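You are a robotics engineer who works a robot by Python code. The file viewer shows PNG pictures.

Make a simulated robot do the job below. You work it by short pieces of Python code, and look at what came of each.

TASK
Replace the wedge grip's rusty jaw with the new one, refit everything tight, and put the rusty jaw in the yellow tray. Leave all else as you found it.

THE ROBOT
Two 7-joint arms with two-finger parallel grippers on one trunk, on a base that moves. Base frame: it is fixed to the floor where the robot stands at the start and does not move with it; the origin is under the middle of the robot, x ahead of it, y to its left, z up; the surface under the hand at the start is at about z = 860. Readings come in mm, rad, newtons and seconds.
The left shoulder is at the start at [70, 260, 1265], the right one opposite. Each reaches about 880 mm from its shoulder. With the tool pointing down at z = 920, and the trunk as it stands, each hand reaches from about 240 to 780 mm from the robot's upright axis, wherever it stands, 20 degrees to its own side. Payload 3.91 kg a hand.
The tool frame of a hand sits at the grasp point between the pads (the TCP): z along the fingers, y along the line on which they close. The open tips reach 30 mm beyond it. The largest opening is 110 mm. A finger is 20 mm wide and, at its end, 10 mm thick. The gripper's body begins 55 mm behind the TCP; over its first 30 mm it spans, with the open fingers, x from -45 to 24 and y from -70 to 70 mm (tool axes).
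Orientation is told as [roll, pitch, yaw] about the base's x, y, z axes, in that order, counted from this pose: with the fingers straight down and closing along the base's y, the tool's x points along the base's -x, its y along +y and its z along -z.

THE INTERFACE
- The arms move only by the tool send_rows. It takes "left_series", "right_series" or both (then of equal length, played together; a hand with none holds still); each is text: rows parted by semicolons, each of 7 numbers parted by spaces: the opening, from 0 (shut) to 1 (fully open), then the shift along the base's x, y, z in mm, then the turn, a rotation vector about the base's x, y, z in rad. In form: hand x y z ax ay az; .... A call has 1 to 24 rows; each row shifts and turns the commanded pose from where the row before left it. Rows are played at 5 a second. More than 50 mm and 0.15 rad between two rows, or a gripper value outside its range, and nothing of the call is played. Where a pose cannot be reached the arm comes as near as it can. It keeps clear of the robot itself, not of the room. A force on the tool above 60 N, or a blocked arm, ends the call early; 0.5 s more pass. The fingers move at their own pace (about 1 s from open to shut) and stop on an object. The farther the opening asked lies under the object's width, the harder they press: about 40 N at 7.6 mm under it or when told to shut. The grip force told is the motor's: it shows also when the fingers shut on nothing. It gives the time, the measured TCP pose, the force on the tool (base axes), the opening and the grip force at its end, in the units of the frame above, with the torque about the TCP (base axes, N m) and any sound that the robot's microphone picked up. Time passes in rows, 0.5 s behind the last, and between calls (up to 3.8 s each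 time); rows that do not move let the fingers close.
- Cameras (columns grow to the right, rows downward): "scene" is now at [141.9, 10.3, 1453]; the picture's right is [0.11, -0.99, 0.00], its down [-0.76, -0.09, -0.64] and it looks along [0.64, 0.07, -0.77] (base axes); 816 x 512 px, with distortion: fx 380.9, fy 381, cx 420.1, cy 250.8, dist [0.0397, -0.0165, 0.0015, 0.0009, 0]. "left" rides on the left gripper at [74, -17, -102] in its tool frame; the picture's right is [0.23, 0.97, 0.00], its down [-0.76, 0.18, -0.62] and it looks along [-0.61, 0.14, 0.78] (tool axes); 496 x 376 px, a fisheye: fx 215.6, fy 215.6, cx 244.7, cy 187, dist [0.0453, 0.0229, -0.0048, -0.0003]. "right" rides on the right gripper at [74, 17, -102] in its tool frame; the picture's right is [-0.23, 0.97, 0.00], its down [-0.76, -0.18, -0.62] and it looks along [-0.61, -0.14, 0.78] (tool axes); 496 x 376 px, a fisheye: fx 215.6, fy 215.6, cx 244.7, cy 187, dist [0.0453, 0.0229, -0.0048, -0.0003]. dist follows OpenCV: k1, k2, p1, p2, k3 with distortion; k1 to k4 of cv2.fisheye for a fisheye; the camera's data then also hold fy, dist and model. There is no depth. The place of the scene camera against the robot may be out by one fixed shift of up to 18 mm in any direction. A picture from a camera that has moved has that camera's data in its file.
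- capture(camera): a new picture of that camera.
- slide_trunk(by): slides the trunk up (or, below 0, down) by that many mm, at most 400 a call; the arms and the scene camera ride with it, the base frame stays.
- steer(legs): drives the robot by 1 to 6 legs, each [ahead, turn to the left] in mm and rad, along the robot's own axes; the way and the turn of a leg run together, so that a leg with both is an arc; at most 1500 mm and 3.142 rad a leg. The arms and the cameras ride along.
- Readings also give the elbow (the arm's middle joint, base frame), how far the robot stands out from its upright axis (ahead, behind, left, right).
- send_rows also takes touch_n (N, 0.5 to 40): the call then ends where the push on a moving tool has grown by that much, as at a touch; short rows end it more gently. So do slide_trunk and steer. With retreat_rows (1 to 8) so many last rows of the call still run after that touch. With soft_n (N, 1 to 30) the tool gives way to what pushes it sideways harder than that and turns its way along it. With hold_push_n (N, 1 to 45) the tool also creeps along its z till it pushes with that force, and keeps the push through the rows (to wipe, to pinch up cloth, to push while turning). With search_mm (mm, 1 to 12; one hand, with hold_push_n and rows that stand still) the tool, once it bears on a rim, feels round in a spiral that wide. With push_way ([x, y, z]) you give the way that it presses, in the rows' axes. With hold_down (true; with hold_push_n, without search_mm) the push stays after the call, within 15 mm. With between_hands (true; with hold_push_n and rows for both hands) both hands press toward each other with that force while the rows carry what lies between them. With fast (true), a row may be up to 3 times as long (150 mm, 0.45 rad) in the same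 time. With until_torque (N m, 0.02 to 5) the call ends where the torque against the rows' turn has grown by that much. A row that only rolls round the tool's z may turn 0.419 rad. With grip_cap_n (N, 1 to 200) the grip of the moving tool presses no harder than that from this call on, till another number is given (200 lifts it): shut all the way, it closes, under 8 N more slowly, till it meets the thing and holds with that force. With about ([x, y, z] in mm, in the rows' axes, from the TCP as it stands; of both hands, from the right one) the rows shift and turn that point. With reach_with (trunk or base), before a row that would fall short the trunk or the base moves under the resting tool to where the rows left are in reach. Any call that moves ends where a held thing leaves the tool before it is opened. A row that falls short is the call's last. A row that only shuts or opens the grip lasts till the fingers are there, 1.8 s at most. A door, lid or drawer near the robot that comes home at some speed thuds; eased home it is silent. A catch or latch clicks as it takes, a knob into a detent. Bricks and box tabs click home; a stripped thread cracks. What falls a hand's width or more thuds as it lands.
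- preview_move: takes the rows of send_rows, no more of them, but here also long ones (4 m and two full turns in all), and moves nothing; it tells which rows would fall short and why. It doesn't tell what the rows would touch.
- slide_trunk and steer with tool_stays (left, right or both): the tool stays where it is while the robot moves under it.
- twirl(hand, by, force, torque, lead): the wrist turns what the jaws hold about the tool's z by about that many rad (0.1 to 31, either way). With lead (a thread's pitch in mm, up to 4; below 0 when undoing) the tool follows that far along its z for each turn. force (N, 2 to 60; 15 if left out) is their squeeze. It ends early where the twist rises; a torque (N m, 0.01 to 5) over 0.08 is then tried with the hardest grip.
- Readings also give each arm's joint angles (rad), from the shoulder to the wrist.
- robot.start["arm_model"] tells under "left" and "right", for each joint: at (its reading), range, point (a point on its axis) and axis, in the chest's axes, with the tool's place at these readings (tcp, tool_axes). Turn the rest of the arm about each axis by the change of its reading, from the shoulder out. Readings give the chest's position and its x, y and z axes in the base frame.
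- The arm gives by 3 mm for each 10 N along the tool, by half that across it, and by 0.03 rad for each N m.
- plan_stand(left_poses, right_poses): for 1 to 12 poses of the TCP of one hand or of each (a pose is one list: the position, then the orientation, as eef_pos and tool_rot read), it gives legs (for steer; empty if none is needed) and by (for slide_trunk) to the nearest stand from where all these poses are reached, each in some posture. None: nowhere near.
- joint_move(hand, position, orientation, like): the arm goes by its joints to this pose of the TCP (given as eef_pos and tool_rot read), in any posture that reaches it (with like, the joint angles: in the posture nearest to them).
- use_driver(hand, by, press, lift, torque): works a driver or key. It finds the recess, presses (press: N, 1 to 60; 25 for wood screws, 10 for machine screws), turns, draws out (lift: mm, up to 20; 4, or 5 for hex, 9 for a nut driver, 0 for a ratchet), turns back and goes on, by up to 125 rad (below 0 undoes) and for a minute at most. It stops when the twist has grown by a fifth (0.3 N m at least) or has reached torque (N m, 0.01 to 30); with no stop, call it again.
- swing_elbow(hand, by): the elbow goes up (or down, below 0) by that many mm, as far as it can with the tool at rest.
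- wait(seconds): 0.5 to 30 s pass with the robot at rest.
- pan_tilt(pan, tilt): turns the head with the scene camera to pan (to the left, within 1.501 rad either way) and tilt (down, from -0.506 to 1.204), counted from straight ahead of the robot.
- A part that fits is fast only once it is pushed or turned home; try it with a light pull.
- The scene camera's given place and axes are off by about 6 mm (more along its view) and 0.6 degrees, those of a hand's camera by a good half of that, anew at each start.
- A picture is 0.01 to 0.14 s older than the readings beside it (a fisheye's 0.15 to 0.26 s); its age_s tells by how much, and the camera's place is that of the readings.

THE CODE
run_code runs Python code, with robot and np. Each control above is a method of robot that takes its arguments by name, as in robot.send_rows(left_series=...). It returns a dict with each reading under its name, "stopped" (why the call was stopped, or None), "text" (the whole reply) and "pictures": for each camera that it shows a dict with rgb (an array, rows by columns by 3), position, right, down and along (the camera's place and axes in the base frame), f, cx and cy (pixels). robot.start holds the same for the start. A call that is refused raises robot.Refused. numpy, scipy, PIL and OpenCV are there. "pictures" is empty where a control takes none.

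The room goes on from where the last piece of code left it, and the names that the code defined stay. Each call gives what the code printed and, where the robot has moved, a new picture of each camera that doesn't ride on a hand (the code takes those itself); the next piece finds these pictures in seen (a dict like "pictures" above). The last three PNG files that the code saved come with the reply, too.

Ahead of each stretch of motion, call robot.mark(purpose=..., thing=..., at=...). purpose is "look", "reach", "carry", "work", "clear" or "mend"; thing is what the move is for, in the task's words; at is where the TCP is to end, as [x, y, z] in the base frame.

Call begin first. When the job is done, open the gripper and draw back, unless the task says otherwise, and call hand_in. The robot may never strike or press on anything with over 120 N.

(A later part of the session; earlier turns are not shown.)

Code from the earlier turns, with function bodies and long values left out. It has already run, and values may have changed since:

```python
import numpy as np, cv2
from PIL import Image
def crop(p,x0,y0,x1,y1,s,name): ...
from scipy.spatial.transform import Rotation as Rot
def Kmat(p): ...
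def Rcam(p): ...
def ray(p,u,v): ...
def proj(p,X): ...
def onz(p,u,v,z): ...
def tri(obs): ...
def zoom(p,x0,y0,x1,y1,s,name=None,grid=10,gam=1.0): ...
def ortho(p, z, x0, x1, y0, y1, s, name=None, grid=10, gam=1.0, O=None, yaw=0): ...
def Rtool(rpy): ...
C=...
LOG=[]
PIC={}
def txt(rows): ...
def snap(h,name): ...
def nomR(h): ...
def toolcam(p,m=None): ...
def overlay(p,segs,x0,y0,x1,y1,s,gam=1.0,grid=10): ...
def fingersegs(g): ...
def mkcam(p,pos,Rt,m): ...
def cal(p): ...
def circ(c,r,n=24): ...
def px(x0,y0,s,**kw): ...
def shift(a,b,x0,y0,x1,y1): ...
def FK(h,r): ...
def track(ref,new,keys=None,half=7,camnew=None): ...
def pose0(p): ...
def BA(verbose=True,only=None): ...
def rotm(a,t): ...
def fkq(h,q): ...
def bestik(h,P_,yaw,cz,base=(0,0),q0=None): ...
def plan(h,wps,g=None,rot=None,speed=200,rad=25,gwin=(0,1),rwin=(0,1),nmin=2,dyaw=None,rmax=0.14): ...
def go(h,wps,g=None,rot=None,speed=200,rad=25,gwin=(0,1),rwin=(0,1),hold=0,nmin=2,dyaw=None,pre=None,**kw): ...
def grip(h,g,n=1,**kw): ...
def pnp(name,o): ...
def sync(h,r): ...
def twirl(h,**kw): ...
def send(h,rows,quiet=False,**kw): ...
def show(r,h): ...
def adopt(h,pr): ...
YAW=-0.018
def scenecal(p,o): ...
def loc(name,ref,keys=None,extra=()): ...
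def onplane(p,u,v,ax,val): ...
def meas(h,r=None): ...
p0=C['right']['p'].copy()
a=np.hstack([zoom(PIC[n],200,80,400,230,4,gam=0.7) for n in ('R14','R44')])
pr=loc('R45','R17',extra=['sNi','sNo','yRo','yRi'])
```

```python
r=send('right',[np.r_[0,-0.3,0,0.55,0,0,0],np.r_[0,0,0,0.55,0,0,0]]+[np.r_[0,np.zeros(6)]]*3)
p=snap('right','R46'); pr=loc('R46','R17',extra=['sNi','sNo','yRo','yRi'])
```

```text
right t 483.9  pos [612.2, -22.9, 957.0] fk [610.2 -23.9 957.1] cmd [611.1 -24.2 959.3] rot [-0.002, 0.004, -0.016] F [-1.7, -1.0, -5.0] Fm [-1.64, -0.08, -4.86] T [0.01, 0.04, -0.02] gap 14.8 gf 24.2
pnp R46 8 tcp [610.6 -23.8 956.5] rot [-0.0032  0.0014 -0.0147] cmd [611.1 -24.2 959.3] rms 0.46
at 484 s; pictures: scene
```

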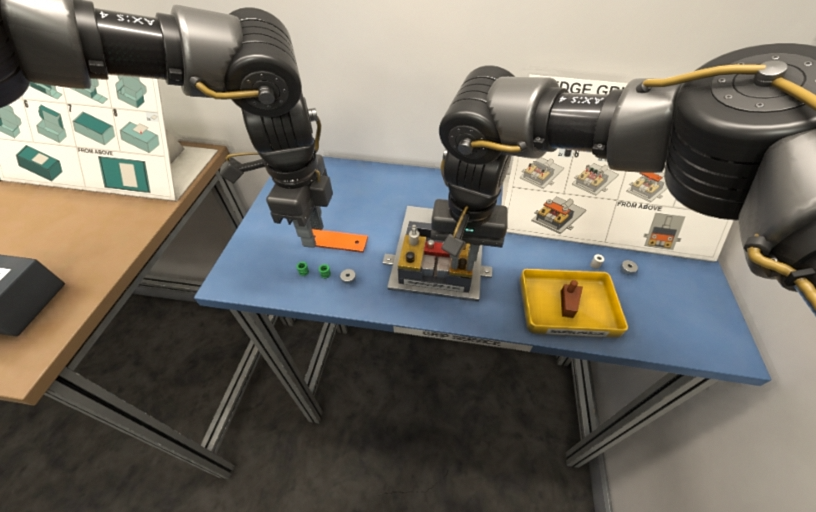

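```python
C['right']['p']=np.array([610.9,-23.8,958.0]); C['right']['r']=Rot.from_euler('xyz',[-0.0025,0.003,-0.016])
robot.mark(purpose='clear',thing='right black cap',at=[611,-24,990])
r=send('right',[np.r_[0,0,0,-1.4,0,0,0],np.r_[26/110,np.zeros(6)]],quiet=True)
robot.mark(purpose='reach',thing='right spacer',at=[700.4,-286.5,896])
r=go('right',[[611,-24,1000],[625,-90,1005],[700.4,-286.5,990],[700.4,-286.5,928]],g=29,rot=[0,0,YAW],gwin=(0.3,0.6),rad=[15,30,45],hold=2)
p=snap('right','R47'); zoom(p,150,110,300,200,7,'a.png',gam=0.7)
```

```text
right t 488.9  pos [700.4, -287.7, 929.0] fk [ 699.3 -288.4  928.6] cmd [ 700.4 -286.5  928. ] rot [0.003, -0.005, -0.014] F [-0.4, -0.8, -0.5] Fm [-0.3, -0.25, 0.04] T [-0.01, -0.01, 0.03] gap 29.4 gf 0.1
at 489 s; pictures: scene, a.png
```

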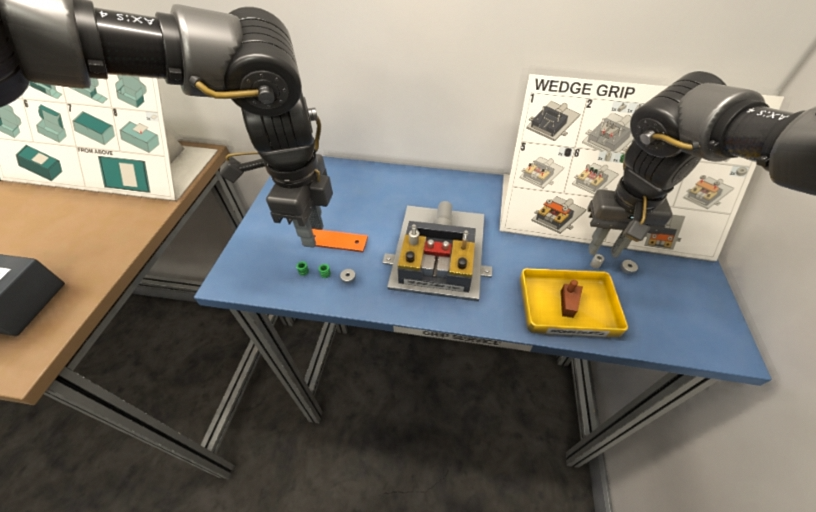

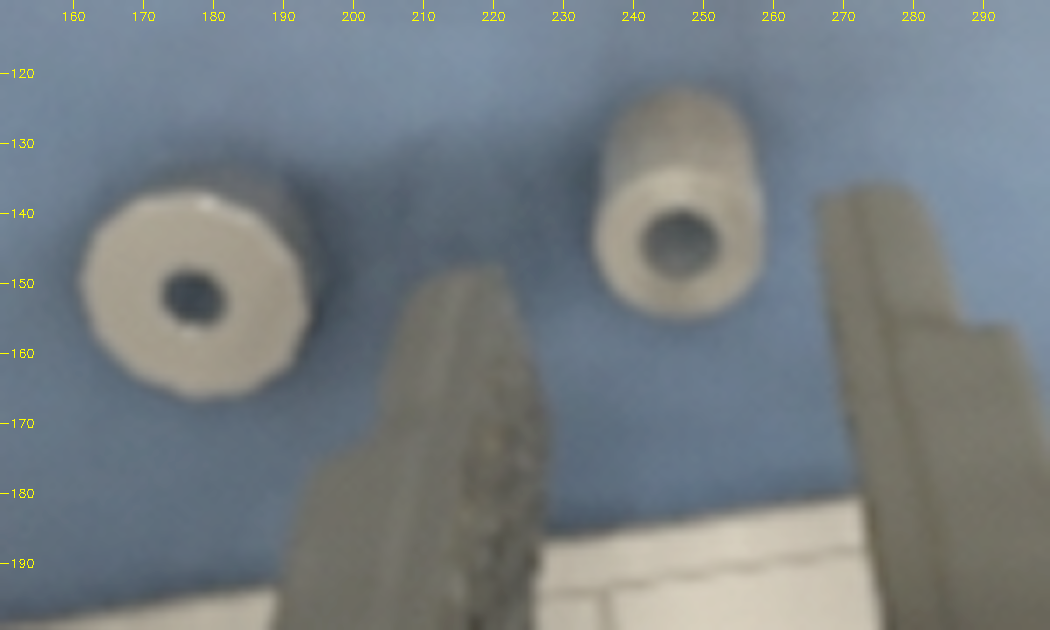

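```python
m=meas('right'); C['right']['p']=m.copy(); tq=toolcam(PIC['R47'])
c=onz(tq,246.6,144.4,m[2]-882.5); print(c); T=m+Rtool([0.003,-0.005,YAW])@c; print(T)
print('nut',m+Rtool([0.003,-0.005,YAW])@onz(tq,177.2,152.0,m[2]-874.2))
r=go('right',[[T[0],T[1],917],[T[0],T[1],895.5]],rot=[0,0,YAW],rad=5,speed=70)
r=grip('right',0,n=3,grip_cap_n=18)
p=snap('right','R48')
if 16<r['right_finger_gap']<19:
    robot.mark(purpose='carry',thing='right spacer, onto its stud',at=[653.6,-24.7,960])
    p0=C['right']['p'].copy()
    r=go('right',[[p0[0],p0[1],1005],[654,-42,1019],[653.6,-24.7,1008]],rad=[50,12],speed=190,hold=2)
    p=snap('right','R49'); pr=loc('R49','R9',extra=['sNi','sNo','yRo','yRi','capR'])
    for n in ('R10','R11'): loc(n,'R9',extra=['sNi','sNo','yRo','yRi','capR'])
Image.fromarray(np.hstack([zoom(PIC[n],225,115,270,190,9,gam=0.6) for n in ('R10','R11','R48','R49')])).save('a.png')
```

```text
[-0.42152894  0.06934604 46.28594711]
[ 700.51872779 -287.85871537  882.50310253]
nut [ 696.13212225 -346.44525331  874.01033358]
right t 490.1  pos [700.7, -285.4, 895.7] fk [ 700.9 -286.8  894.3] cmd [ 700.5 -287.9  895.5] rot [0.003, -0.005, -0.014] F [-0.1, 0.1, 0.5] Fm None T [0.0, 0.0, 0.01] gap 29.4 gf 0.1
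right t 491.7  pos [700.3, -285.6, 895.3] fk [ 701.8 -286.8  895.1] cmd [ 700.5 -287.9  895.5] rot [0.003, -0.005, -0.014] F [-0.3, 0.0, 0.3] Fm [-0.01, -0.11, 0.05] T [0.01, 0.0, 0.03] gap 17.3 gf 15.6
right t 495.0  pos [653.1, -23.0, 1008.2] fk [ 653.6  -22.6 1009.2] cmd [ 653.6  -24.7 1008. ] rot [0.003, -0.005, -0.014] F [1.4, 0.5, 0.1] Fm [0.39, 0.22, -0.21] T [0.01, 0.04, -0.02] gap 17.3 gf 14.9
pnp R49 16 tcp [ 653.5  -23.2 1008.3] rot [ 0.002  -0.0041 -0.0141] cmd [ 653.6  -24.7 1008. ] rms 0.21
pnp R10 12 tcp [653.8 -24.4 959.5] rot [ 0.0007 -0.0035 -0.0232] cmd [653.8 -24.9 960.5] rms 0.46
pnp R11 17 tcp [ 653.7  -24.5 1011.5] rot [ 0.0001 -0.0024 -0.0224] cmd [ 653.8  -24.9 1012.5] rms 0.19
at 495 s; pictures: scene, a.png
```

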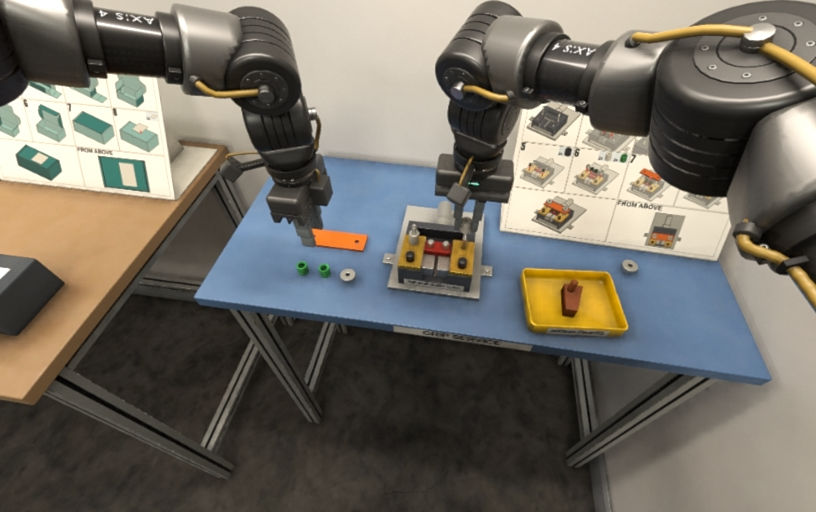

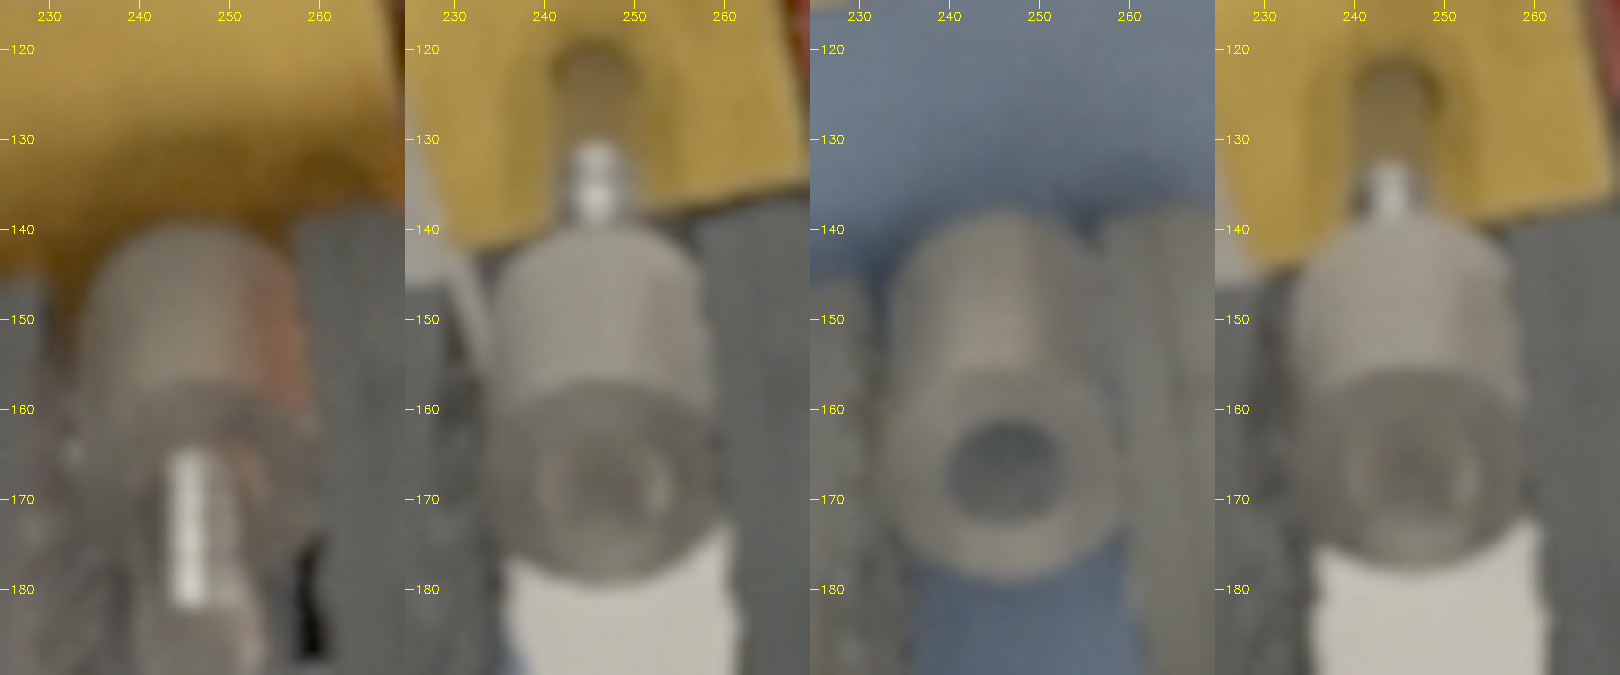

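```python
def edges(n,u0,u1,v0,v1):
    g=PIC[n]['rgb'][v0:v1,u0:u1].astype(float).mean(1); d=np.linalg.norm(np.diff(g,axis=0),axis=1)
    i=d.argmax(); lo,hi=max(i-2,0),min(i+3,len(d)); w=d[lo:hi]-d[lo:hi].min(); return round(v0+0.5+(w*np.arange(lo,hi)).sum()/w.sum(),2)
for n in ('R11','R12','R48','R49'): print(n,edges(n,244,250,174,186),edges(n,244,250,151,160),edges(n,238,241,136,147),edges(n,251,254,136,147))
adopt('right',PIC['R49']['pr'])
r=go('right',[[654.6,-24.5,1005],[654.6,-24.5,956]],rot=[0,-0.002,YAW],rwin=(0,0.15),rad=1.5,speed=25,touch_n=4)
p=snap('right','R50'); pr=loc('R50','R9',extra=['sNi','sNo','yRo','yRi','capR'])
Image.fromarray(np.hstack([zoom(PIC[n],205,100,300,210,7,gam=0.6) for n in ('R10','R50')])).save('a.png')
```

```text
R11 179.8 156.6 141.58 140.26
R12 180.18 156.74 141.48 141.14
R48 178.63 155.41 140.39 139.76
R49 178.25 155.22 139.67 139.84
right t 497.4 STOP stopped in row 9 (right hand): the force on the tool changed by as much as was asked; the  pos [654.7, -23.2, 986.1] fk [655.2 -23.4 987.4] cmd [654.6 -24.5 986.8] rot [0.002, -0.004, -0.023] F [-0.2, -0.4, 0.3] Fm None T [-0.01, 0.02, 0.0] gap 17.3 gf 14.8
pnp R50 16 tcp [654.7 -24.1 985.7] rot [ 0.0017 -0.0049 -0.0206] cmd [654.6 -24.5 986.8] rms 0.36
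at 497 s; pictures: scene, a.png
```

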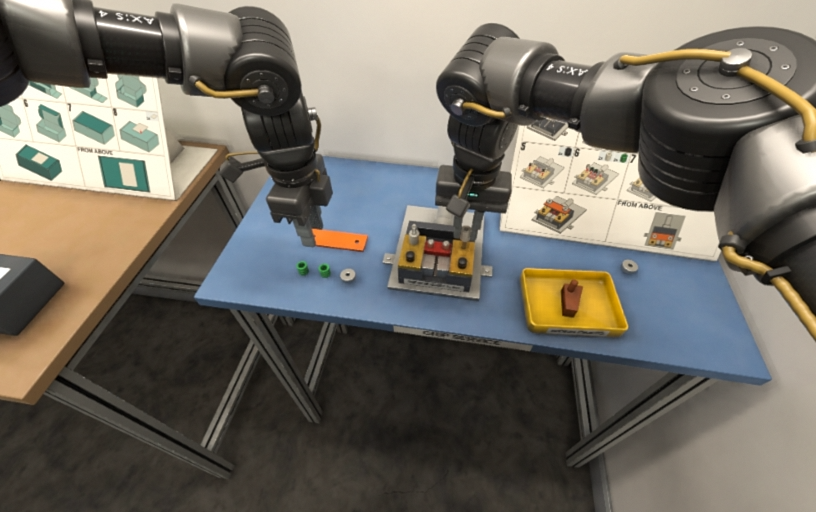

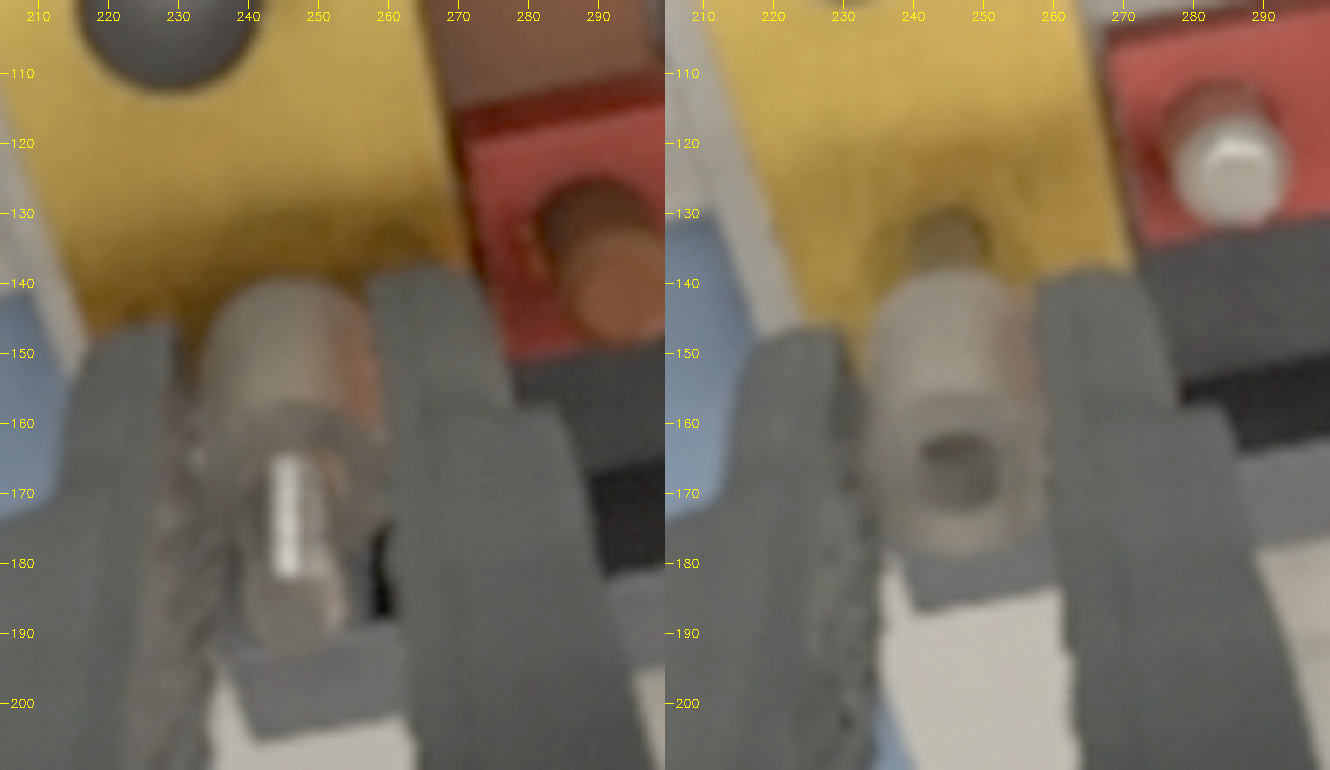

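```python
p0=C['right']['p'].copy()
r=send('right',[np.r_[0,0,-0.3,0.6,0,0,0],np.r_[0,-0.1,-0.3,0.2,0,0,0]],quiet=True)
r=go('right',[[C['right']['p'][0],C['right']['p'][1],956]],speed=25,touch_n=4)
p=snap('right','R51'); pr=loc('R51','R9',extra=['sNi','sNo','yRo','yRi','capR'])
Image.fromarray(np.hstack([zoom(PIC[n],205,100,300,210,7,gam=0.6) for n in ('R10','R51')])).save('a.png')
```

```text
right t 500.4 STOP stopped in row 10 (right hand): the force on the tool changed by as much as was asked; the pos [655.0, -22.9, 959.5] fk [655.6 -24.3 961.7] cmd [654.5 -25.1 960.6] rot [0.002, -0.006, -0.023] F [-1.3, 0.8, 0.3] Fm None T [0.02, 0.01, 0.01] gap 17.3 gf 15.2
pnp R51 12 tcp [654.7 -24.3 959.5] rot [ 0.0006 -0.0049 -0.0202] cmd [654.5 -25.1 960.6] rms 0.26
at 500 s; pictures: scene, a.png
```

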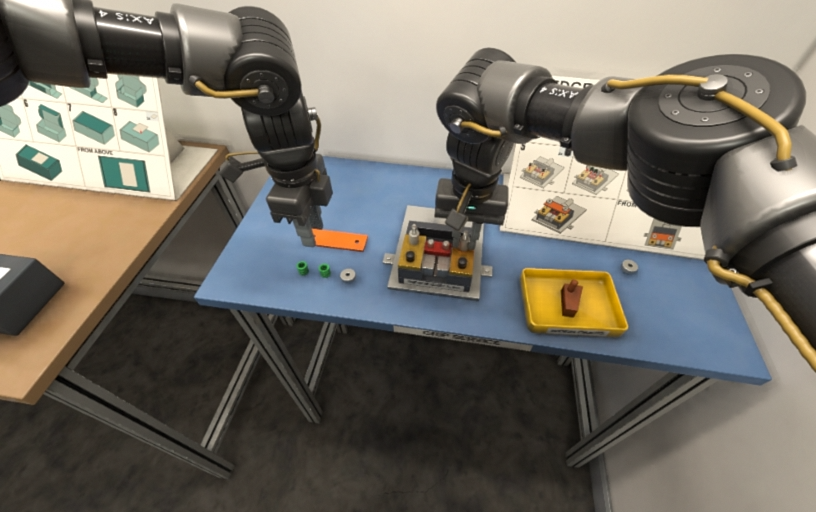

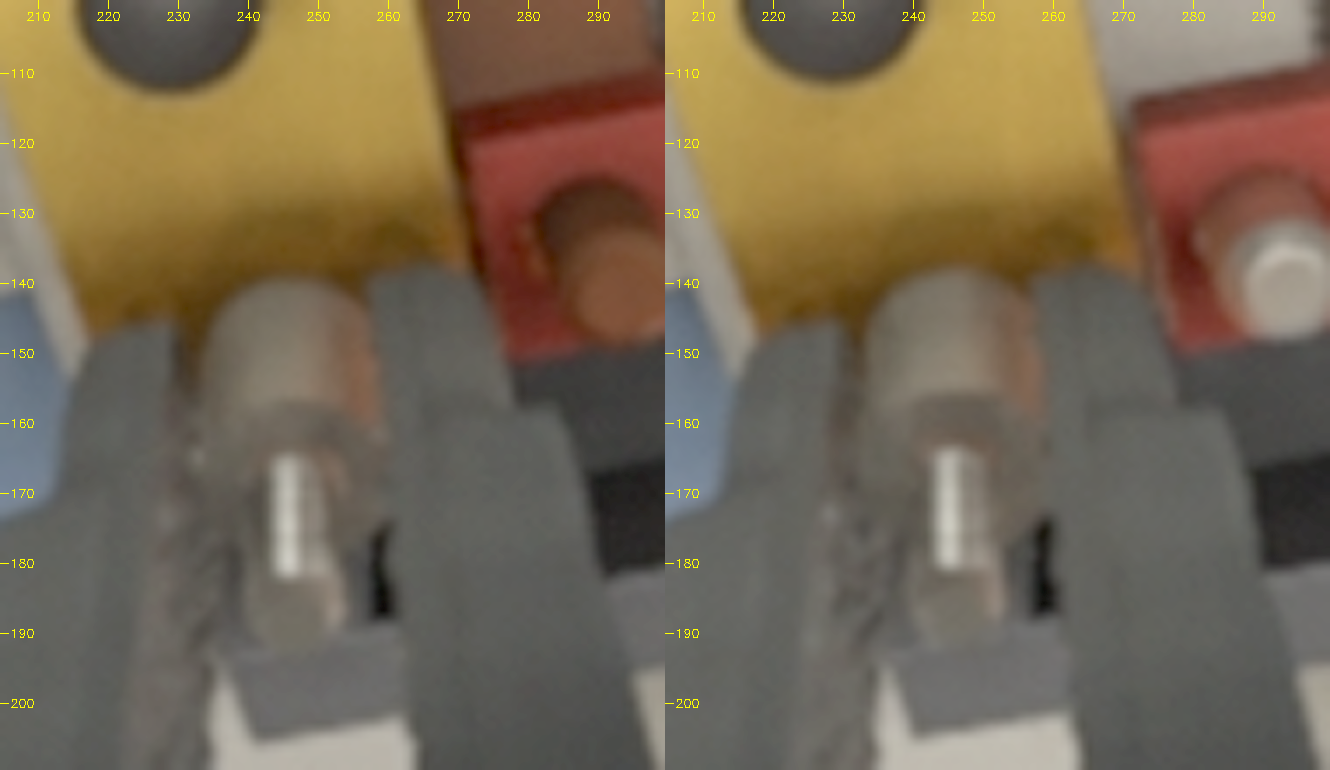

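```python
C['right']['p']=np.array([654.9,-24.4,959.6])
robot.mark(purpose='clear',thing='right spacer',at=[696,-345,935])
grip('right',26,quiet=True)
r=go('right',[[654.9,-24.4,1018],[696,-345,1000],[696,-345,935]],g=40,rot=[0,0,0],gwin=(0.4,0.8),rad=[18,45],hold=2)
snap('right','R52')
robot.mark(purpose='reach',thing='right green spring',at=[605.4,232.2,893.5])
C['left']['p']=np.mean([meas('left',x[2]) for x in LOG[-12:]],0); print(C['left']['p'])
r=go('left',[[605.4,232.2,928]],rot=[0,0,YAW-np.pi/2],speed=150,hold=2)
p=snap('left','L23'); zoom(p,190,60,310,200,7,'a.png',gam=0.8)
```

```text
right t 504.8  pos [696.7, -344.6, 935.1] fk [ 696.7 -344.2  937. ] cmd [ 696. -345.  935.] rot [0.001, 0.002, -0.003] F [-0.8, -0.1, 0.1] Fm [0.16, 0.36, -0.08] T [0.01, -0.03, 0.0] gap 40.1 gf 0.0
[ 604.97585776  232.36960455 1000.10541734]
left t 506.1  pos [605.1, 232.2, 927.3] fk [606.3 233.6 928.9] cmd [605.4 232.2 928. ] rot [0.002, 0.005, -1.59] F [-0.8, -0.3, -1.0] Fm [0.8, -0.15, -0.02] T [0.0, 0.0, 0.0] gap 29.4 gf 0.1
at 506 s; pictures: scene, a.png
```

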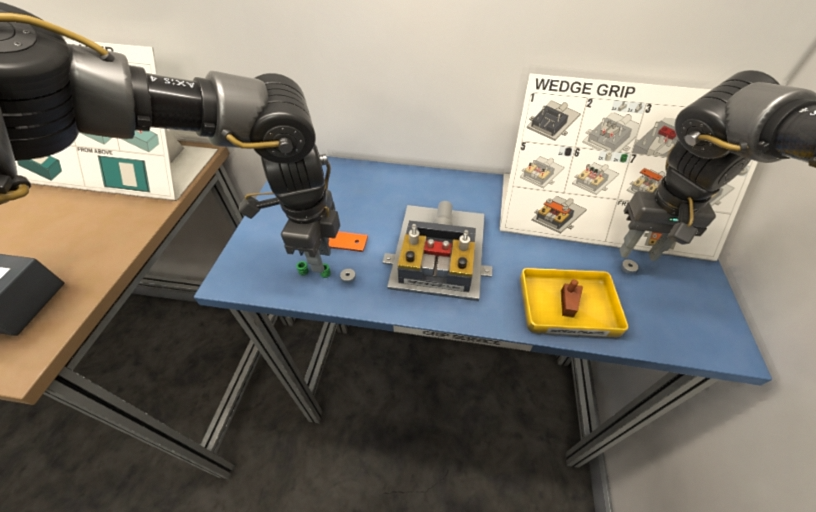

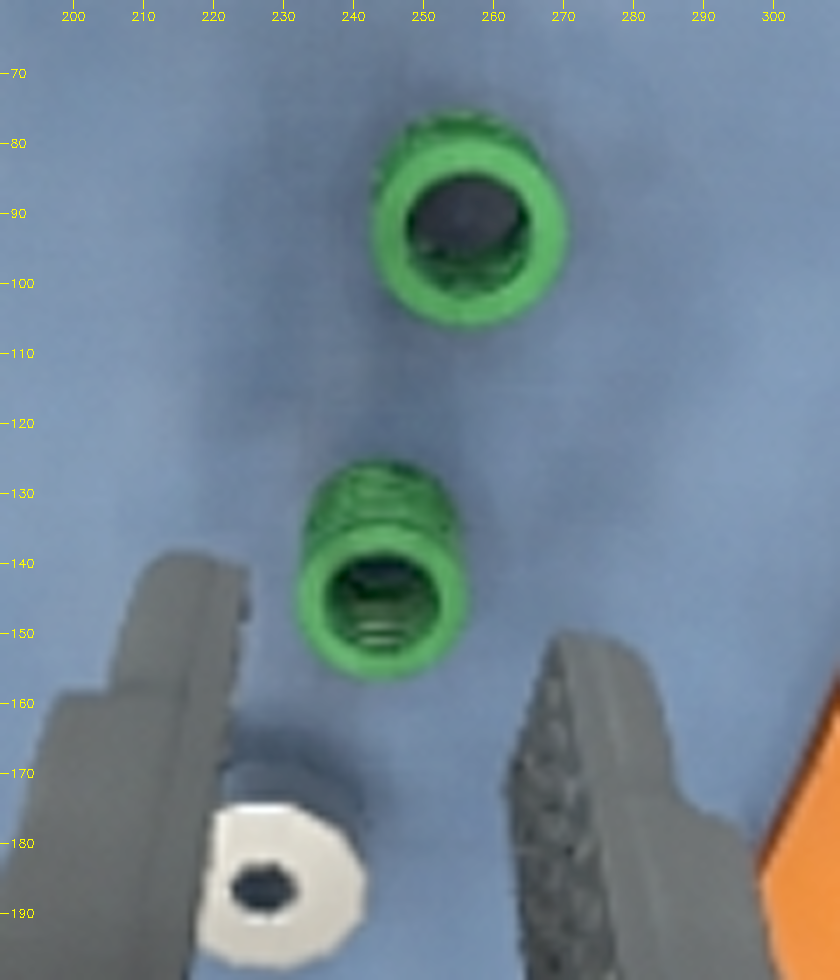

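```python
m=0.5*meas('left')+0.5*C['left']['p']; C['left']['p']=m.copy(); tq=toolcam(PIC['L23']); RL=Rtool([0.002,0.004,YAW-np.pi/2])
c=onz(tq,244.1,145.8,m[2]-878.2); T=m+RL@c; print(c,T)
TL=m+RL@onz(tq,256.4,92.8,m[2]-878.2); print('springL',TL,'nut',m+RL@onz(tq,227.3,186.4,m[2]-874.2))
r=go('left',[[T[0],T[1],915],[T[0],T[1],893.5]],rad=5,speed=70)
r=grip('left',0,n=3,grip_cap_n=12)
p=snap('left','L24')
if 17<r['left_finger_gap']<21:
    robot.mark(purpose='carry',thing="right green spring, onto the new jaw's peg",at=[647,7.7,961])
    p0=C['left']['p'].copy()
    r=go('left',[[p0[0],p0[1],1015],[647,12,1022],[647,7.7,980]],rot=[0,0,YAW-np.pi/2],rad=[50,18],speed=190,hold=2)
    p=snap('left','L25'); pr=loc('L25','L15',extra=['sNi','yRi','yRo','yRfi','spR'])
    zoom(p,170,60,320,210,6,'b.png',gam=0.8)
Image.fromarray(np.hstack([zoom(PIC[n],222,115,267,190,9,gam=0.7) for n in ('L16','L17','L24','L25')])).save('a.png')
```

```text
[-1.74335771  0.3535013  49.85336911] [605.98105939 230.99899172 878.19423212]
springL [605.65122381 274.44700712 878.36574958] nut [599.79375138 184.65328078 873.99768849]
left t 507.4  pos [606.5, 231.2, 892.7] fk [606.5 230.  892.1] cmd [606.  231.  893.5] rot [0.002, 0.005, -1.59] F [-0.7, 0.3, -0.6] Fm None T [-0.01, 0.0, -0.01] gap 29.4 gf 0.0
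left t 509.1  pos [606.4, 231.1, 893.2] fk [605.8 230.4 892.3] cmd [606.  231.  893.5] rot [0.0, 0.005, -1.59] F [-0.2, 0.5, 0.2] Fm [-0.26, 0.07, 0.16] T [0.0, -0.03, 0.01] gap 19.2 gf 11.4
left t 512.4  pos [647.5, 7.2, 980.6] fk [647.    6.6 978.7] cmd [647.    7.7 980. ] rot [0.0, 0.005, -1.59] F [0.8, 0.0, -1.3] Fm [0.14, -0.33, -0.43] T [-0.02, 0.0, 0.03] gap 19.2 gf 11.4
pnp L25 13 tcp [646.2   6.5 979.1] rot [-1.0000e-03  2.6000e-03 -1.5914e+00] cmd [647.    7.7 980. ] rms 0.29
at 512 s; pictures: scene, b.png, a.png
```

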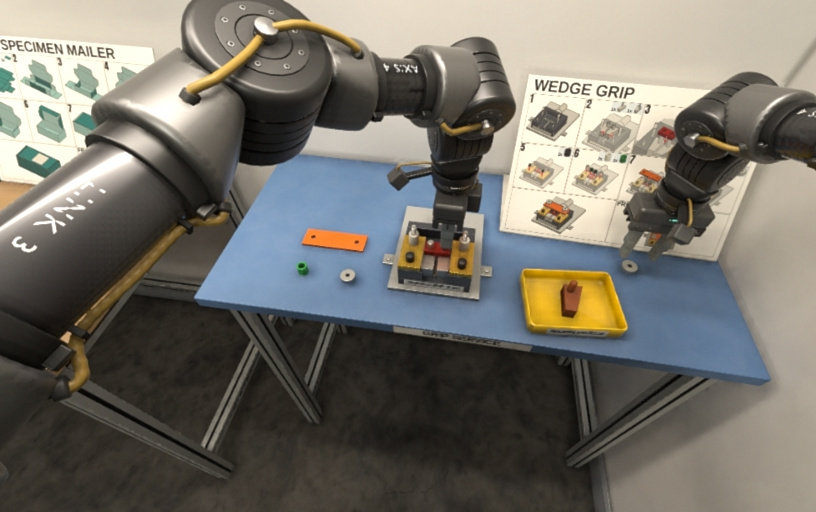

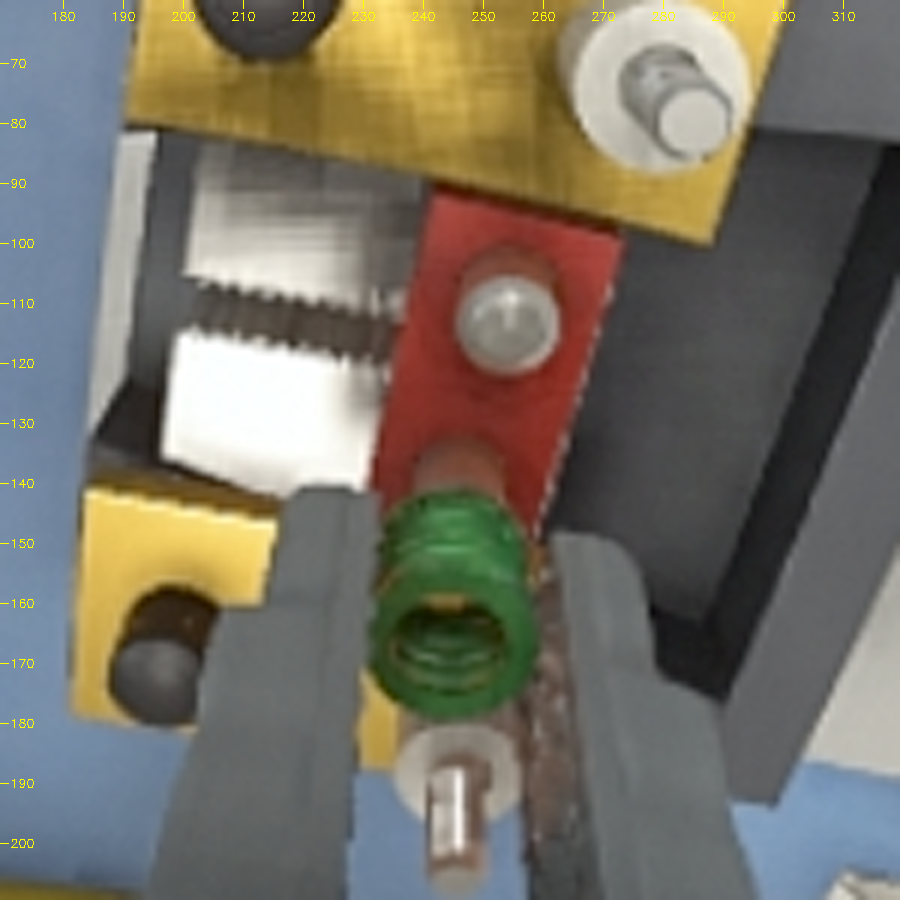

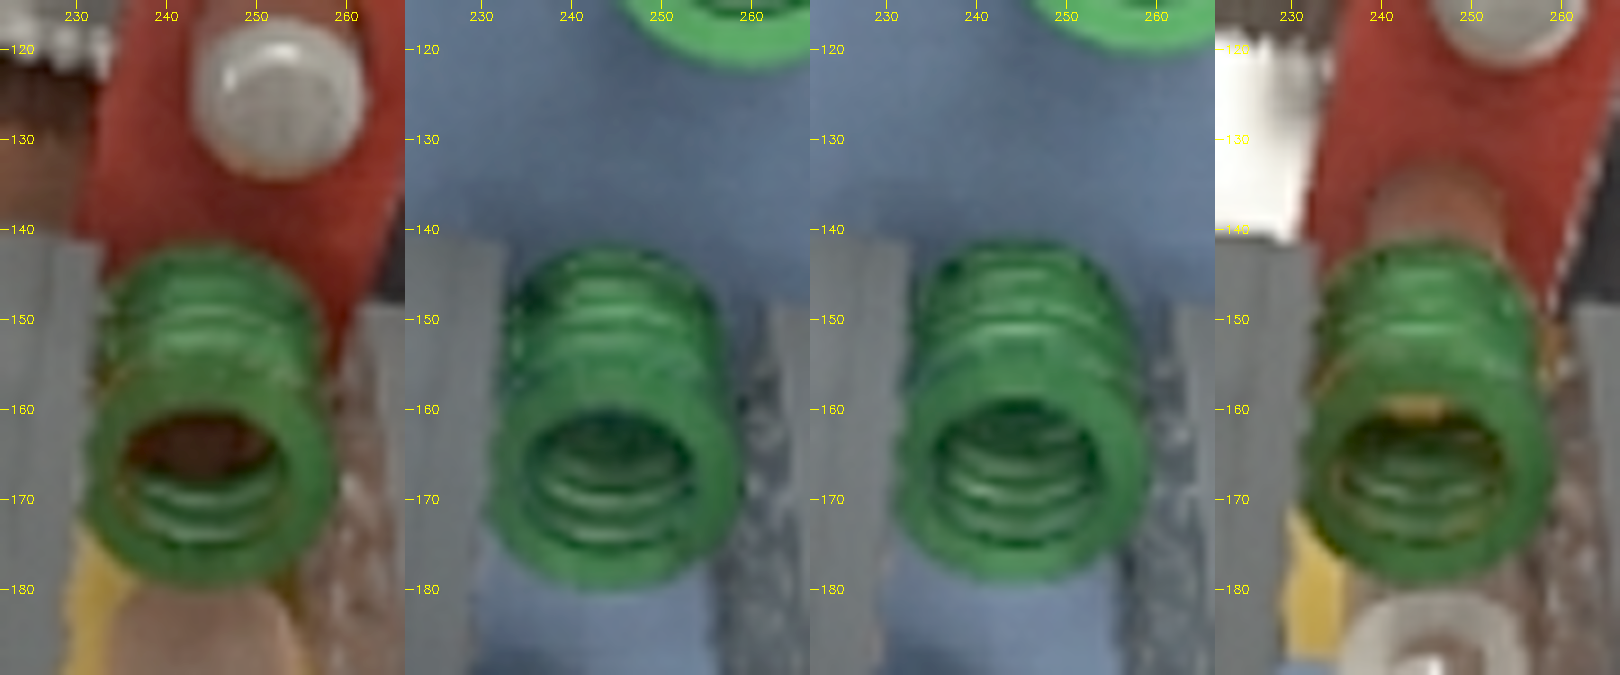

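```python
q=cal('L25'); pl=onz(q,*px(170,60,6,a=(509,326))['a'],936.3); pb=onz(q,246.1,132.6,924.5); print(pl,pb)
tq=toolcam(PIC['L25']); ih=onz(tq,244.3,166.9,15.3); print(ih)
adopt('left',PIC['L25']['pr'])
tx,ty=646.9-ih[1],7.5-ih[0]; print(tx,ty)
r=go('left',[[tx,ty,977],[tx,ty,956]],rot=[0,0,YAW-np.pi/2],rwin=(0,0.25),rad=1.5,speed=22,touch_n=3)
p=snap('left','L26'); pr=loc('L26','L15',extra=['sNi','yRi','yRo','yRfi','spR'])
Image.fromarray(np.hstack([zoom(PIC[n],190,90,300,210,6,gam=0.8) for n in ('L16','L26')])).save('a.png')
```

```text
[647.5799719   34.80464038 936.3       ] [646.07368856  14.37737747 924.5       ]
[ 0.56102052  0.0923964  15.3       ]
646.8076036041257 6.938979479839617
left t 514.6 STOP stopped in row 8 (left hand): the force on the tool changed by as much as was asked; the c pos [648.2, 7.8, 960.2] fk [647.6   7.3 959.1] cmd [646.8   6.9 959.6] rot [0.0, 0.005, -1.59] F [0.1, 0.5, 0.7] Fm None T [0.01, -0.01, 0.03] gap 19.2 gf 10.9
pnp L26 11 tcp [647.4   7.8 959.7] rot [ 8.0000e-04  3.3000e-03 -1.5899e+00] cmd [646.8   6.9 959.6] rms 0.62
at 515 s; pictures: scene, a.png
```

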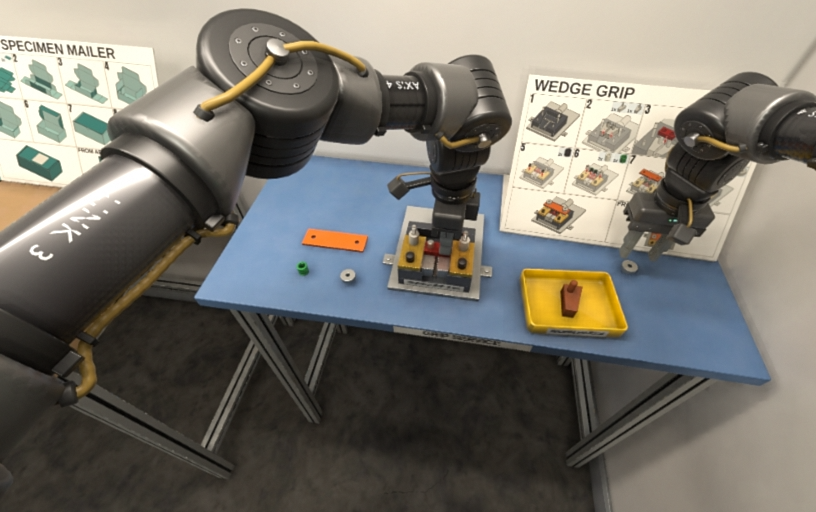

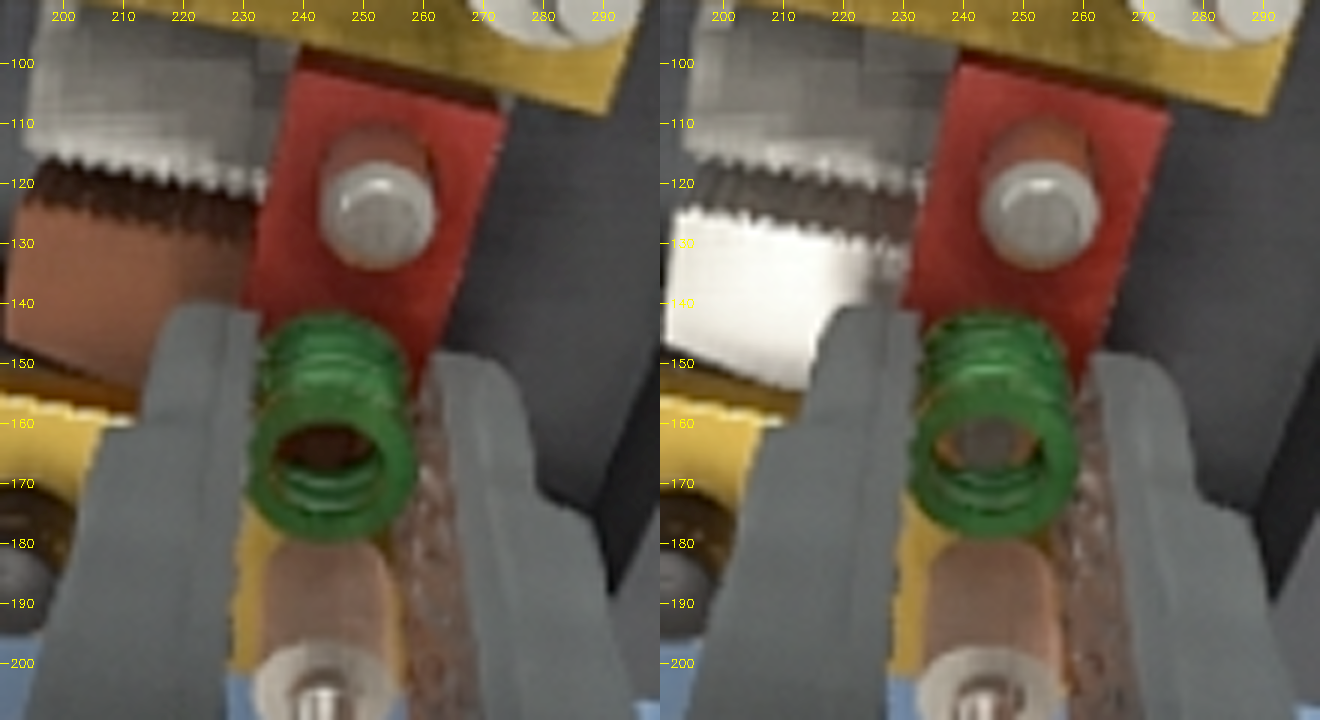

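```python
C['left']['p']=np.array([647.4,7.6,959.7])
robot.mark(purpose='clear',thing='right green spring',at=[647,8,1015])
grip('left',29,quiet=True)
robot.mark(purpose='reach',thing='left green spring',at=[605.5,274.6,894])
r=go('left',[[647.4,7.6,1020],[605.5,274.6,1010],[605.5,274.6,928]],rad=[18,50],hold=2)
p=snap('left','L27'); zoom(p,210,110,280,180,10,'a.png',gam=0.8)
def ringfit(p,u,v,z,rin,rout,col):
    # centre of a flat ring (tool frame) by its inner and outer edges
    tq=toolcam(p); c0=onz(tq,u,v,z); im=cv2.GaussianBlur(p['rgb'].astype(np.float32),(0,0),0.5); a=np.linspace(0,2*np.pi,48,endpoint=False); D=np.stack([np.cos(a),np.sin(a),0*a],1)
    def samp(c,r):
        uv=proj(tq,c+D*r).astype(np.float32); return cv2.remap(im,uv[:,0][None],uv[:,1][None],cv2.INTER_LINEAR)[0]
    best=None
    for dx in np.arange(-2,2.01,0.1):
        for dy in np.arange(-2,2.01,0.1):
            c=c0+[dx,dy,0]; s=np.linalg.norm(samp(c,rin+0.5)-samp(c,rin-0.5),axis=1).mean()+np.linalg.norm(samp(c,rout+0.5)-samp(c,rout-0.5),axis=1).mean()
            if best is None or s>best[0]: best=(s,c)
    return best[1]
m=0.5*meas('left')+0.5*C['left']['p']
print(ringfit(p,244,144.5,m[2]-878.2,6.4,9.6,None), ringfit(PIC['L23'],244,145,49.85,6.4,9.6,None))
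```

```text
left t 518.6  pos [605.8, 275.2, 927.6] fk [605.6 273.8 927.8] cmd [605.5 274.6 928. ] rot [0.002, 0.005, -1.59] F [-0.3, -0.7, 0.2] Fm [0.02, -0.24, -0.61] T [-0.02, -0.02, -0.03] gap 28.9 gf 0.1
[-1.43133642  0.49508103 49.65366153] [-1.76275556  0.41605586 49.85      ]
at 519 s; pictures: scene, a.png
```

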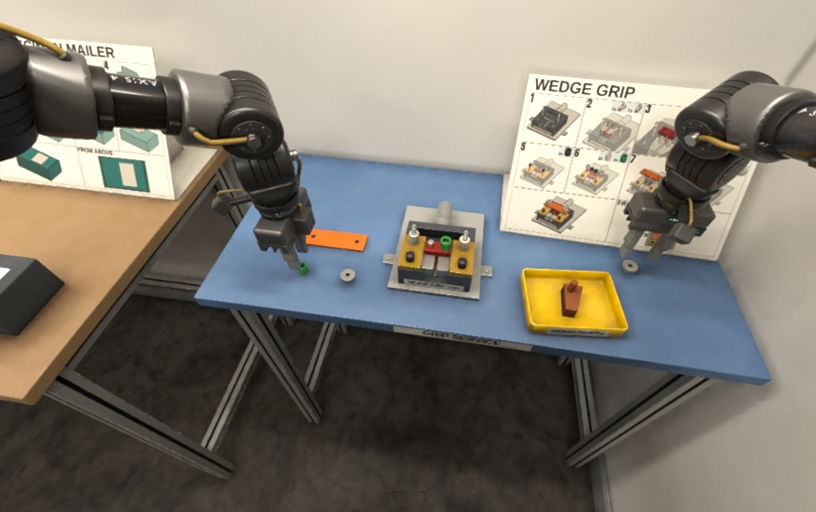

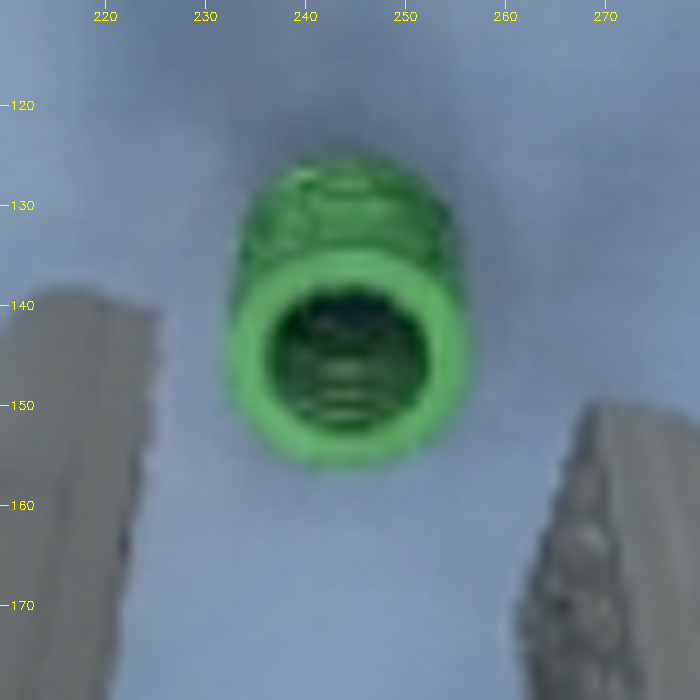

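```python
C['left']['p']=m.copy(); T=m+RL@np.array([-0.9,0.4,0])
r=go('left',[[T[0],T[1],915],[T[0],T[1],894]],rad=5,speed=70)
r=grip('left',0,n=3,grip_cap_n=12)
p=snap('left','L28')
if 17<r['left_finger_gap']<21:
    robot.mark(purpose='carry',thing="left green spring, onto the left jaw's peg",at=[647.4,34.5,961])
    p0=C['left']['p'].copy()
    r=go('left',[[p0[0],p0[1],1015],[647.6,38,1024],[647.6,35,980]],rot=[0,0,YAW-np.pi/2],rad=[50,16],speed=190,hold=2)
    p=snap('left','L29'); pr=loc('L29','L11',extra=['sNi','yRi','yRfi','spR'])
    zoom(p,170,60,320,210,6,'b.png',gam=0.8)
    for n in ('L13','L25','L29'): print(n,ringfit(PIC[n],244.2,167,15.5,6.4,9.6,None))
Image.fromarray(np.hstack([zoom(PIC[n],222,115,267,190,9,gam=0.7) for n in ('L13','L25','L28','L29')])).save('a.png')
```

```text
left t 519.8  pos [606.5, 273.5, 894.3] fk [606.1 273.1 893.8] cmd [606.  273.7 894. ] rot [-0.002, 0.008, -1.591] F [0.4, -0.6, -0.6] Fm None T [0.02, -0.02, -0.03] gap 28.9 gf 0.1
left t 521.3  pos [607.0, 273.6, 893.7] fk [606.5 272.3 894.5] cmd [606.  273.7 894. ] rot [-0.002, 0.007, -1.583] F [0.3, 0.6, 2.8] Fm [0.27, 0.06, 0.86] T [-0.02, -0.01, 0.01] gap 18.9 gf 8.5
left t 524.8  pos [646.5, 35.4, 981.1] fk [647.   35.2 981.6] cmd [647.6  35.  980. ] rot [-0.002, 0.003, -1.59] F [0.1, 0.6, 0.0] Fm [0.25, 0.01, -0.4] T [-0.03, -0.01, -0.01] gap 18.9 gf 9.0
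pnp L29 12 tcp [646.8  35.6 981.2] rot [-5.0000e-04  1.3000e-03 -1.5904e+00] cmd [647.6  35.  980. ] rms 0.45
L13 [-0.15589813  0.5743575  15.5       ]
L25 [-0.25589813  0.5743575  15.5       ]
L29 [ 0.84410187  0.4743575  15.5       ]
at 525 s; pictures: scene, b.png, a.png
```

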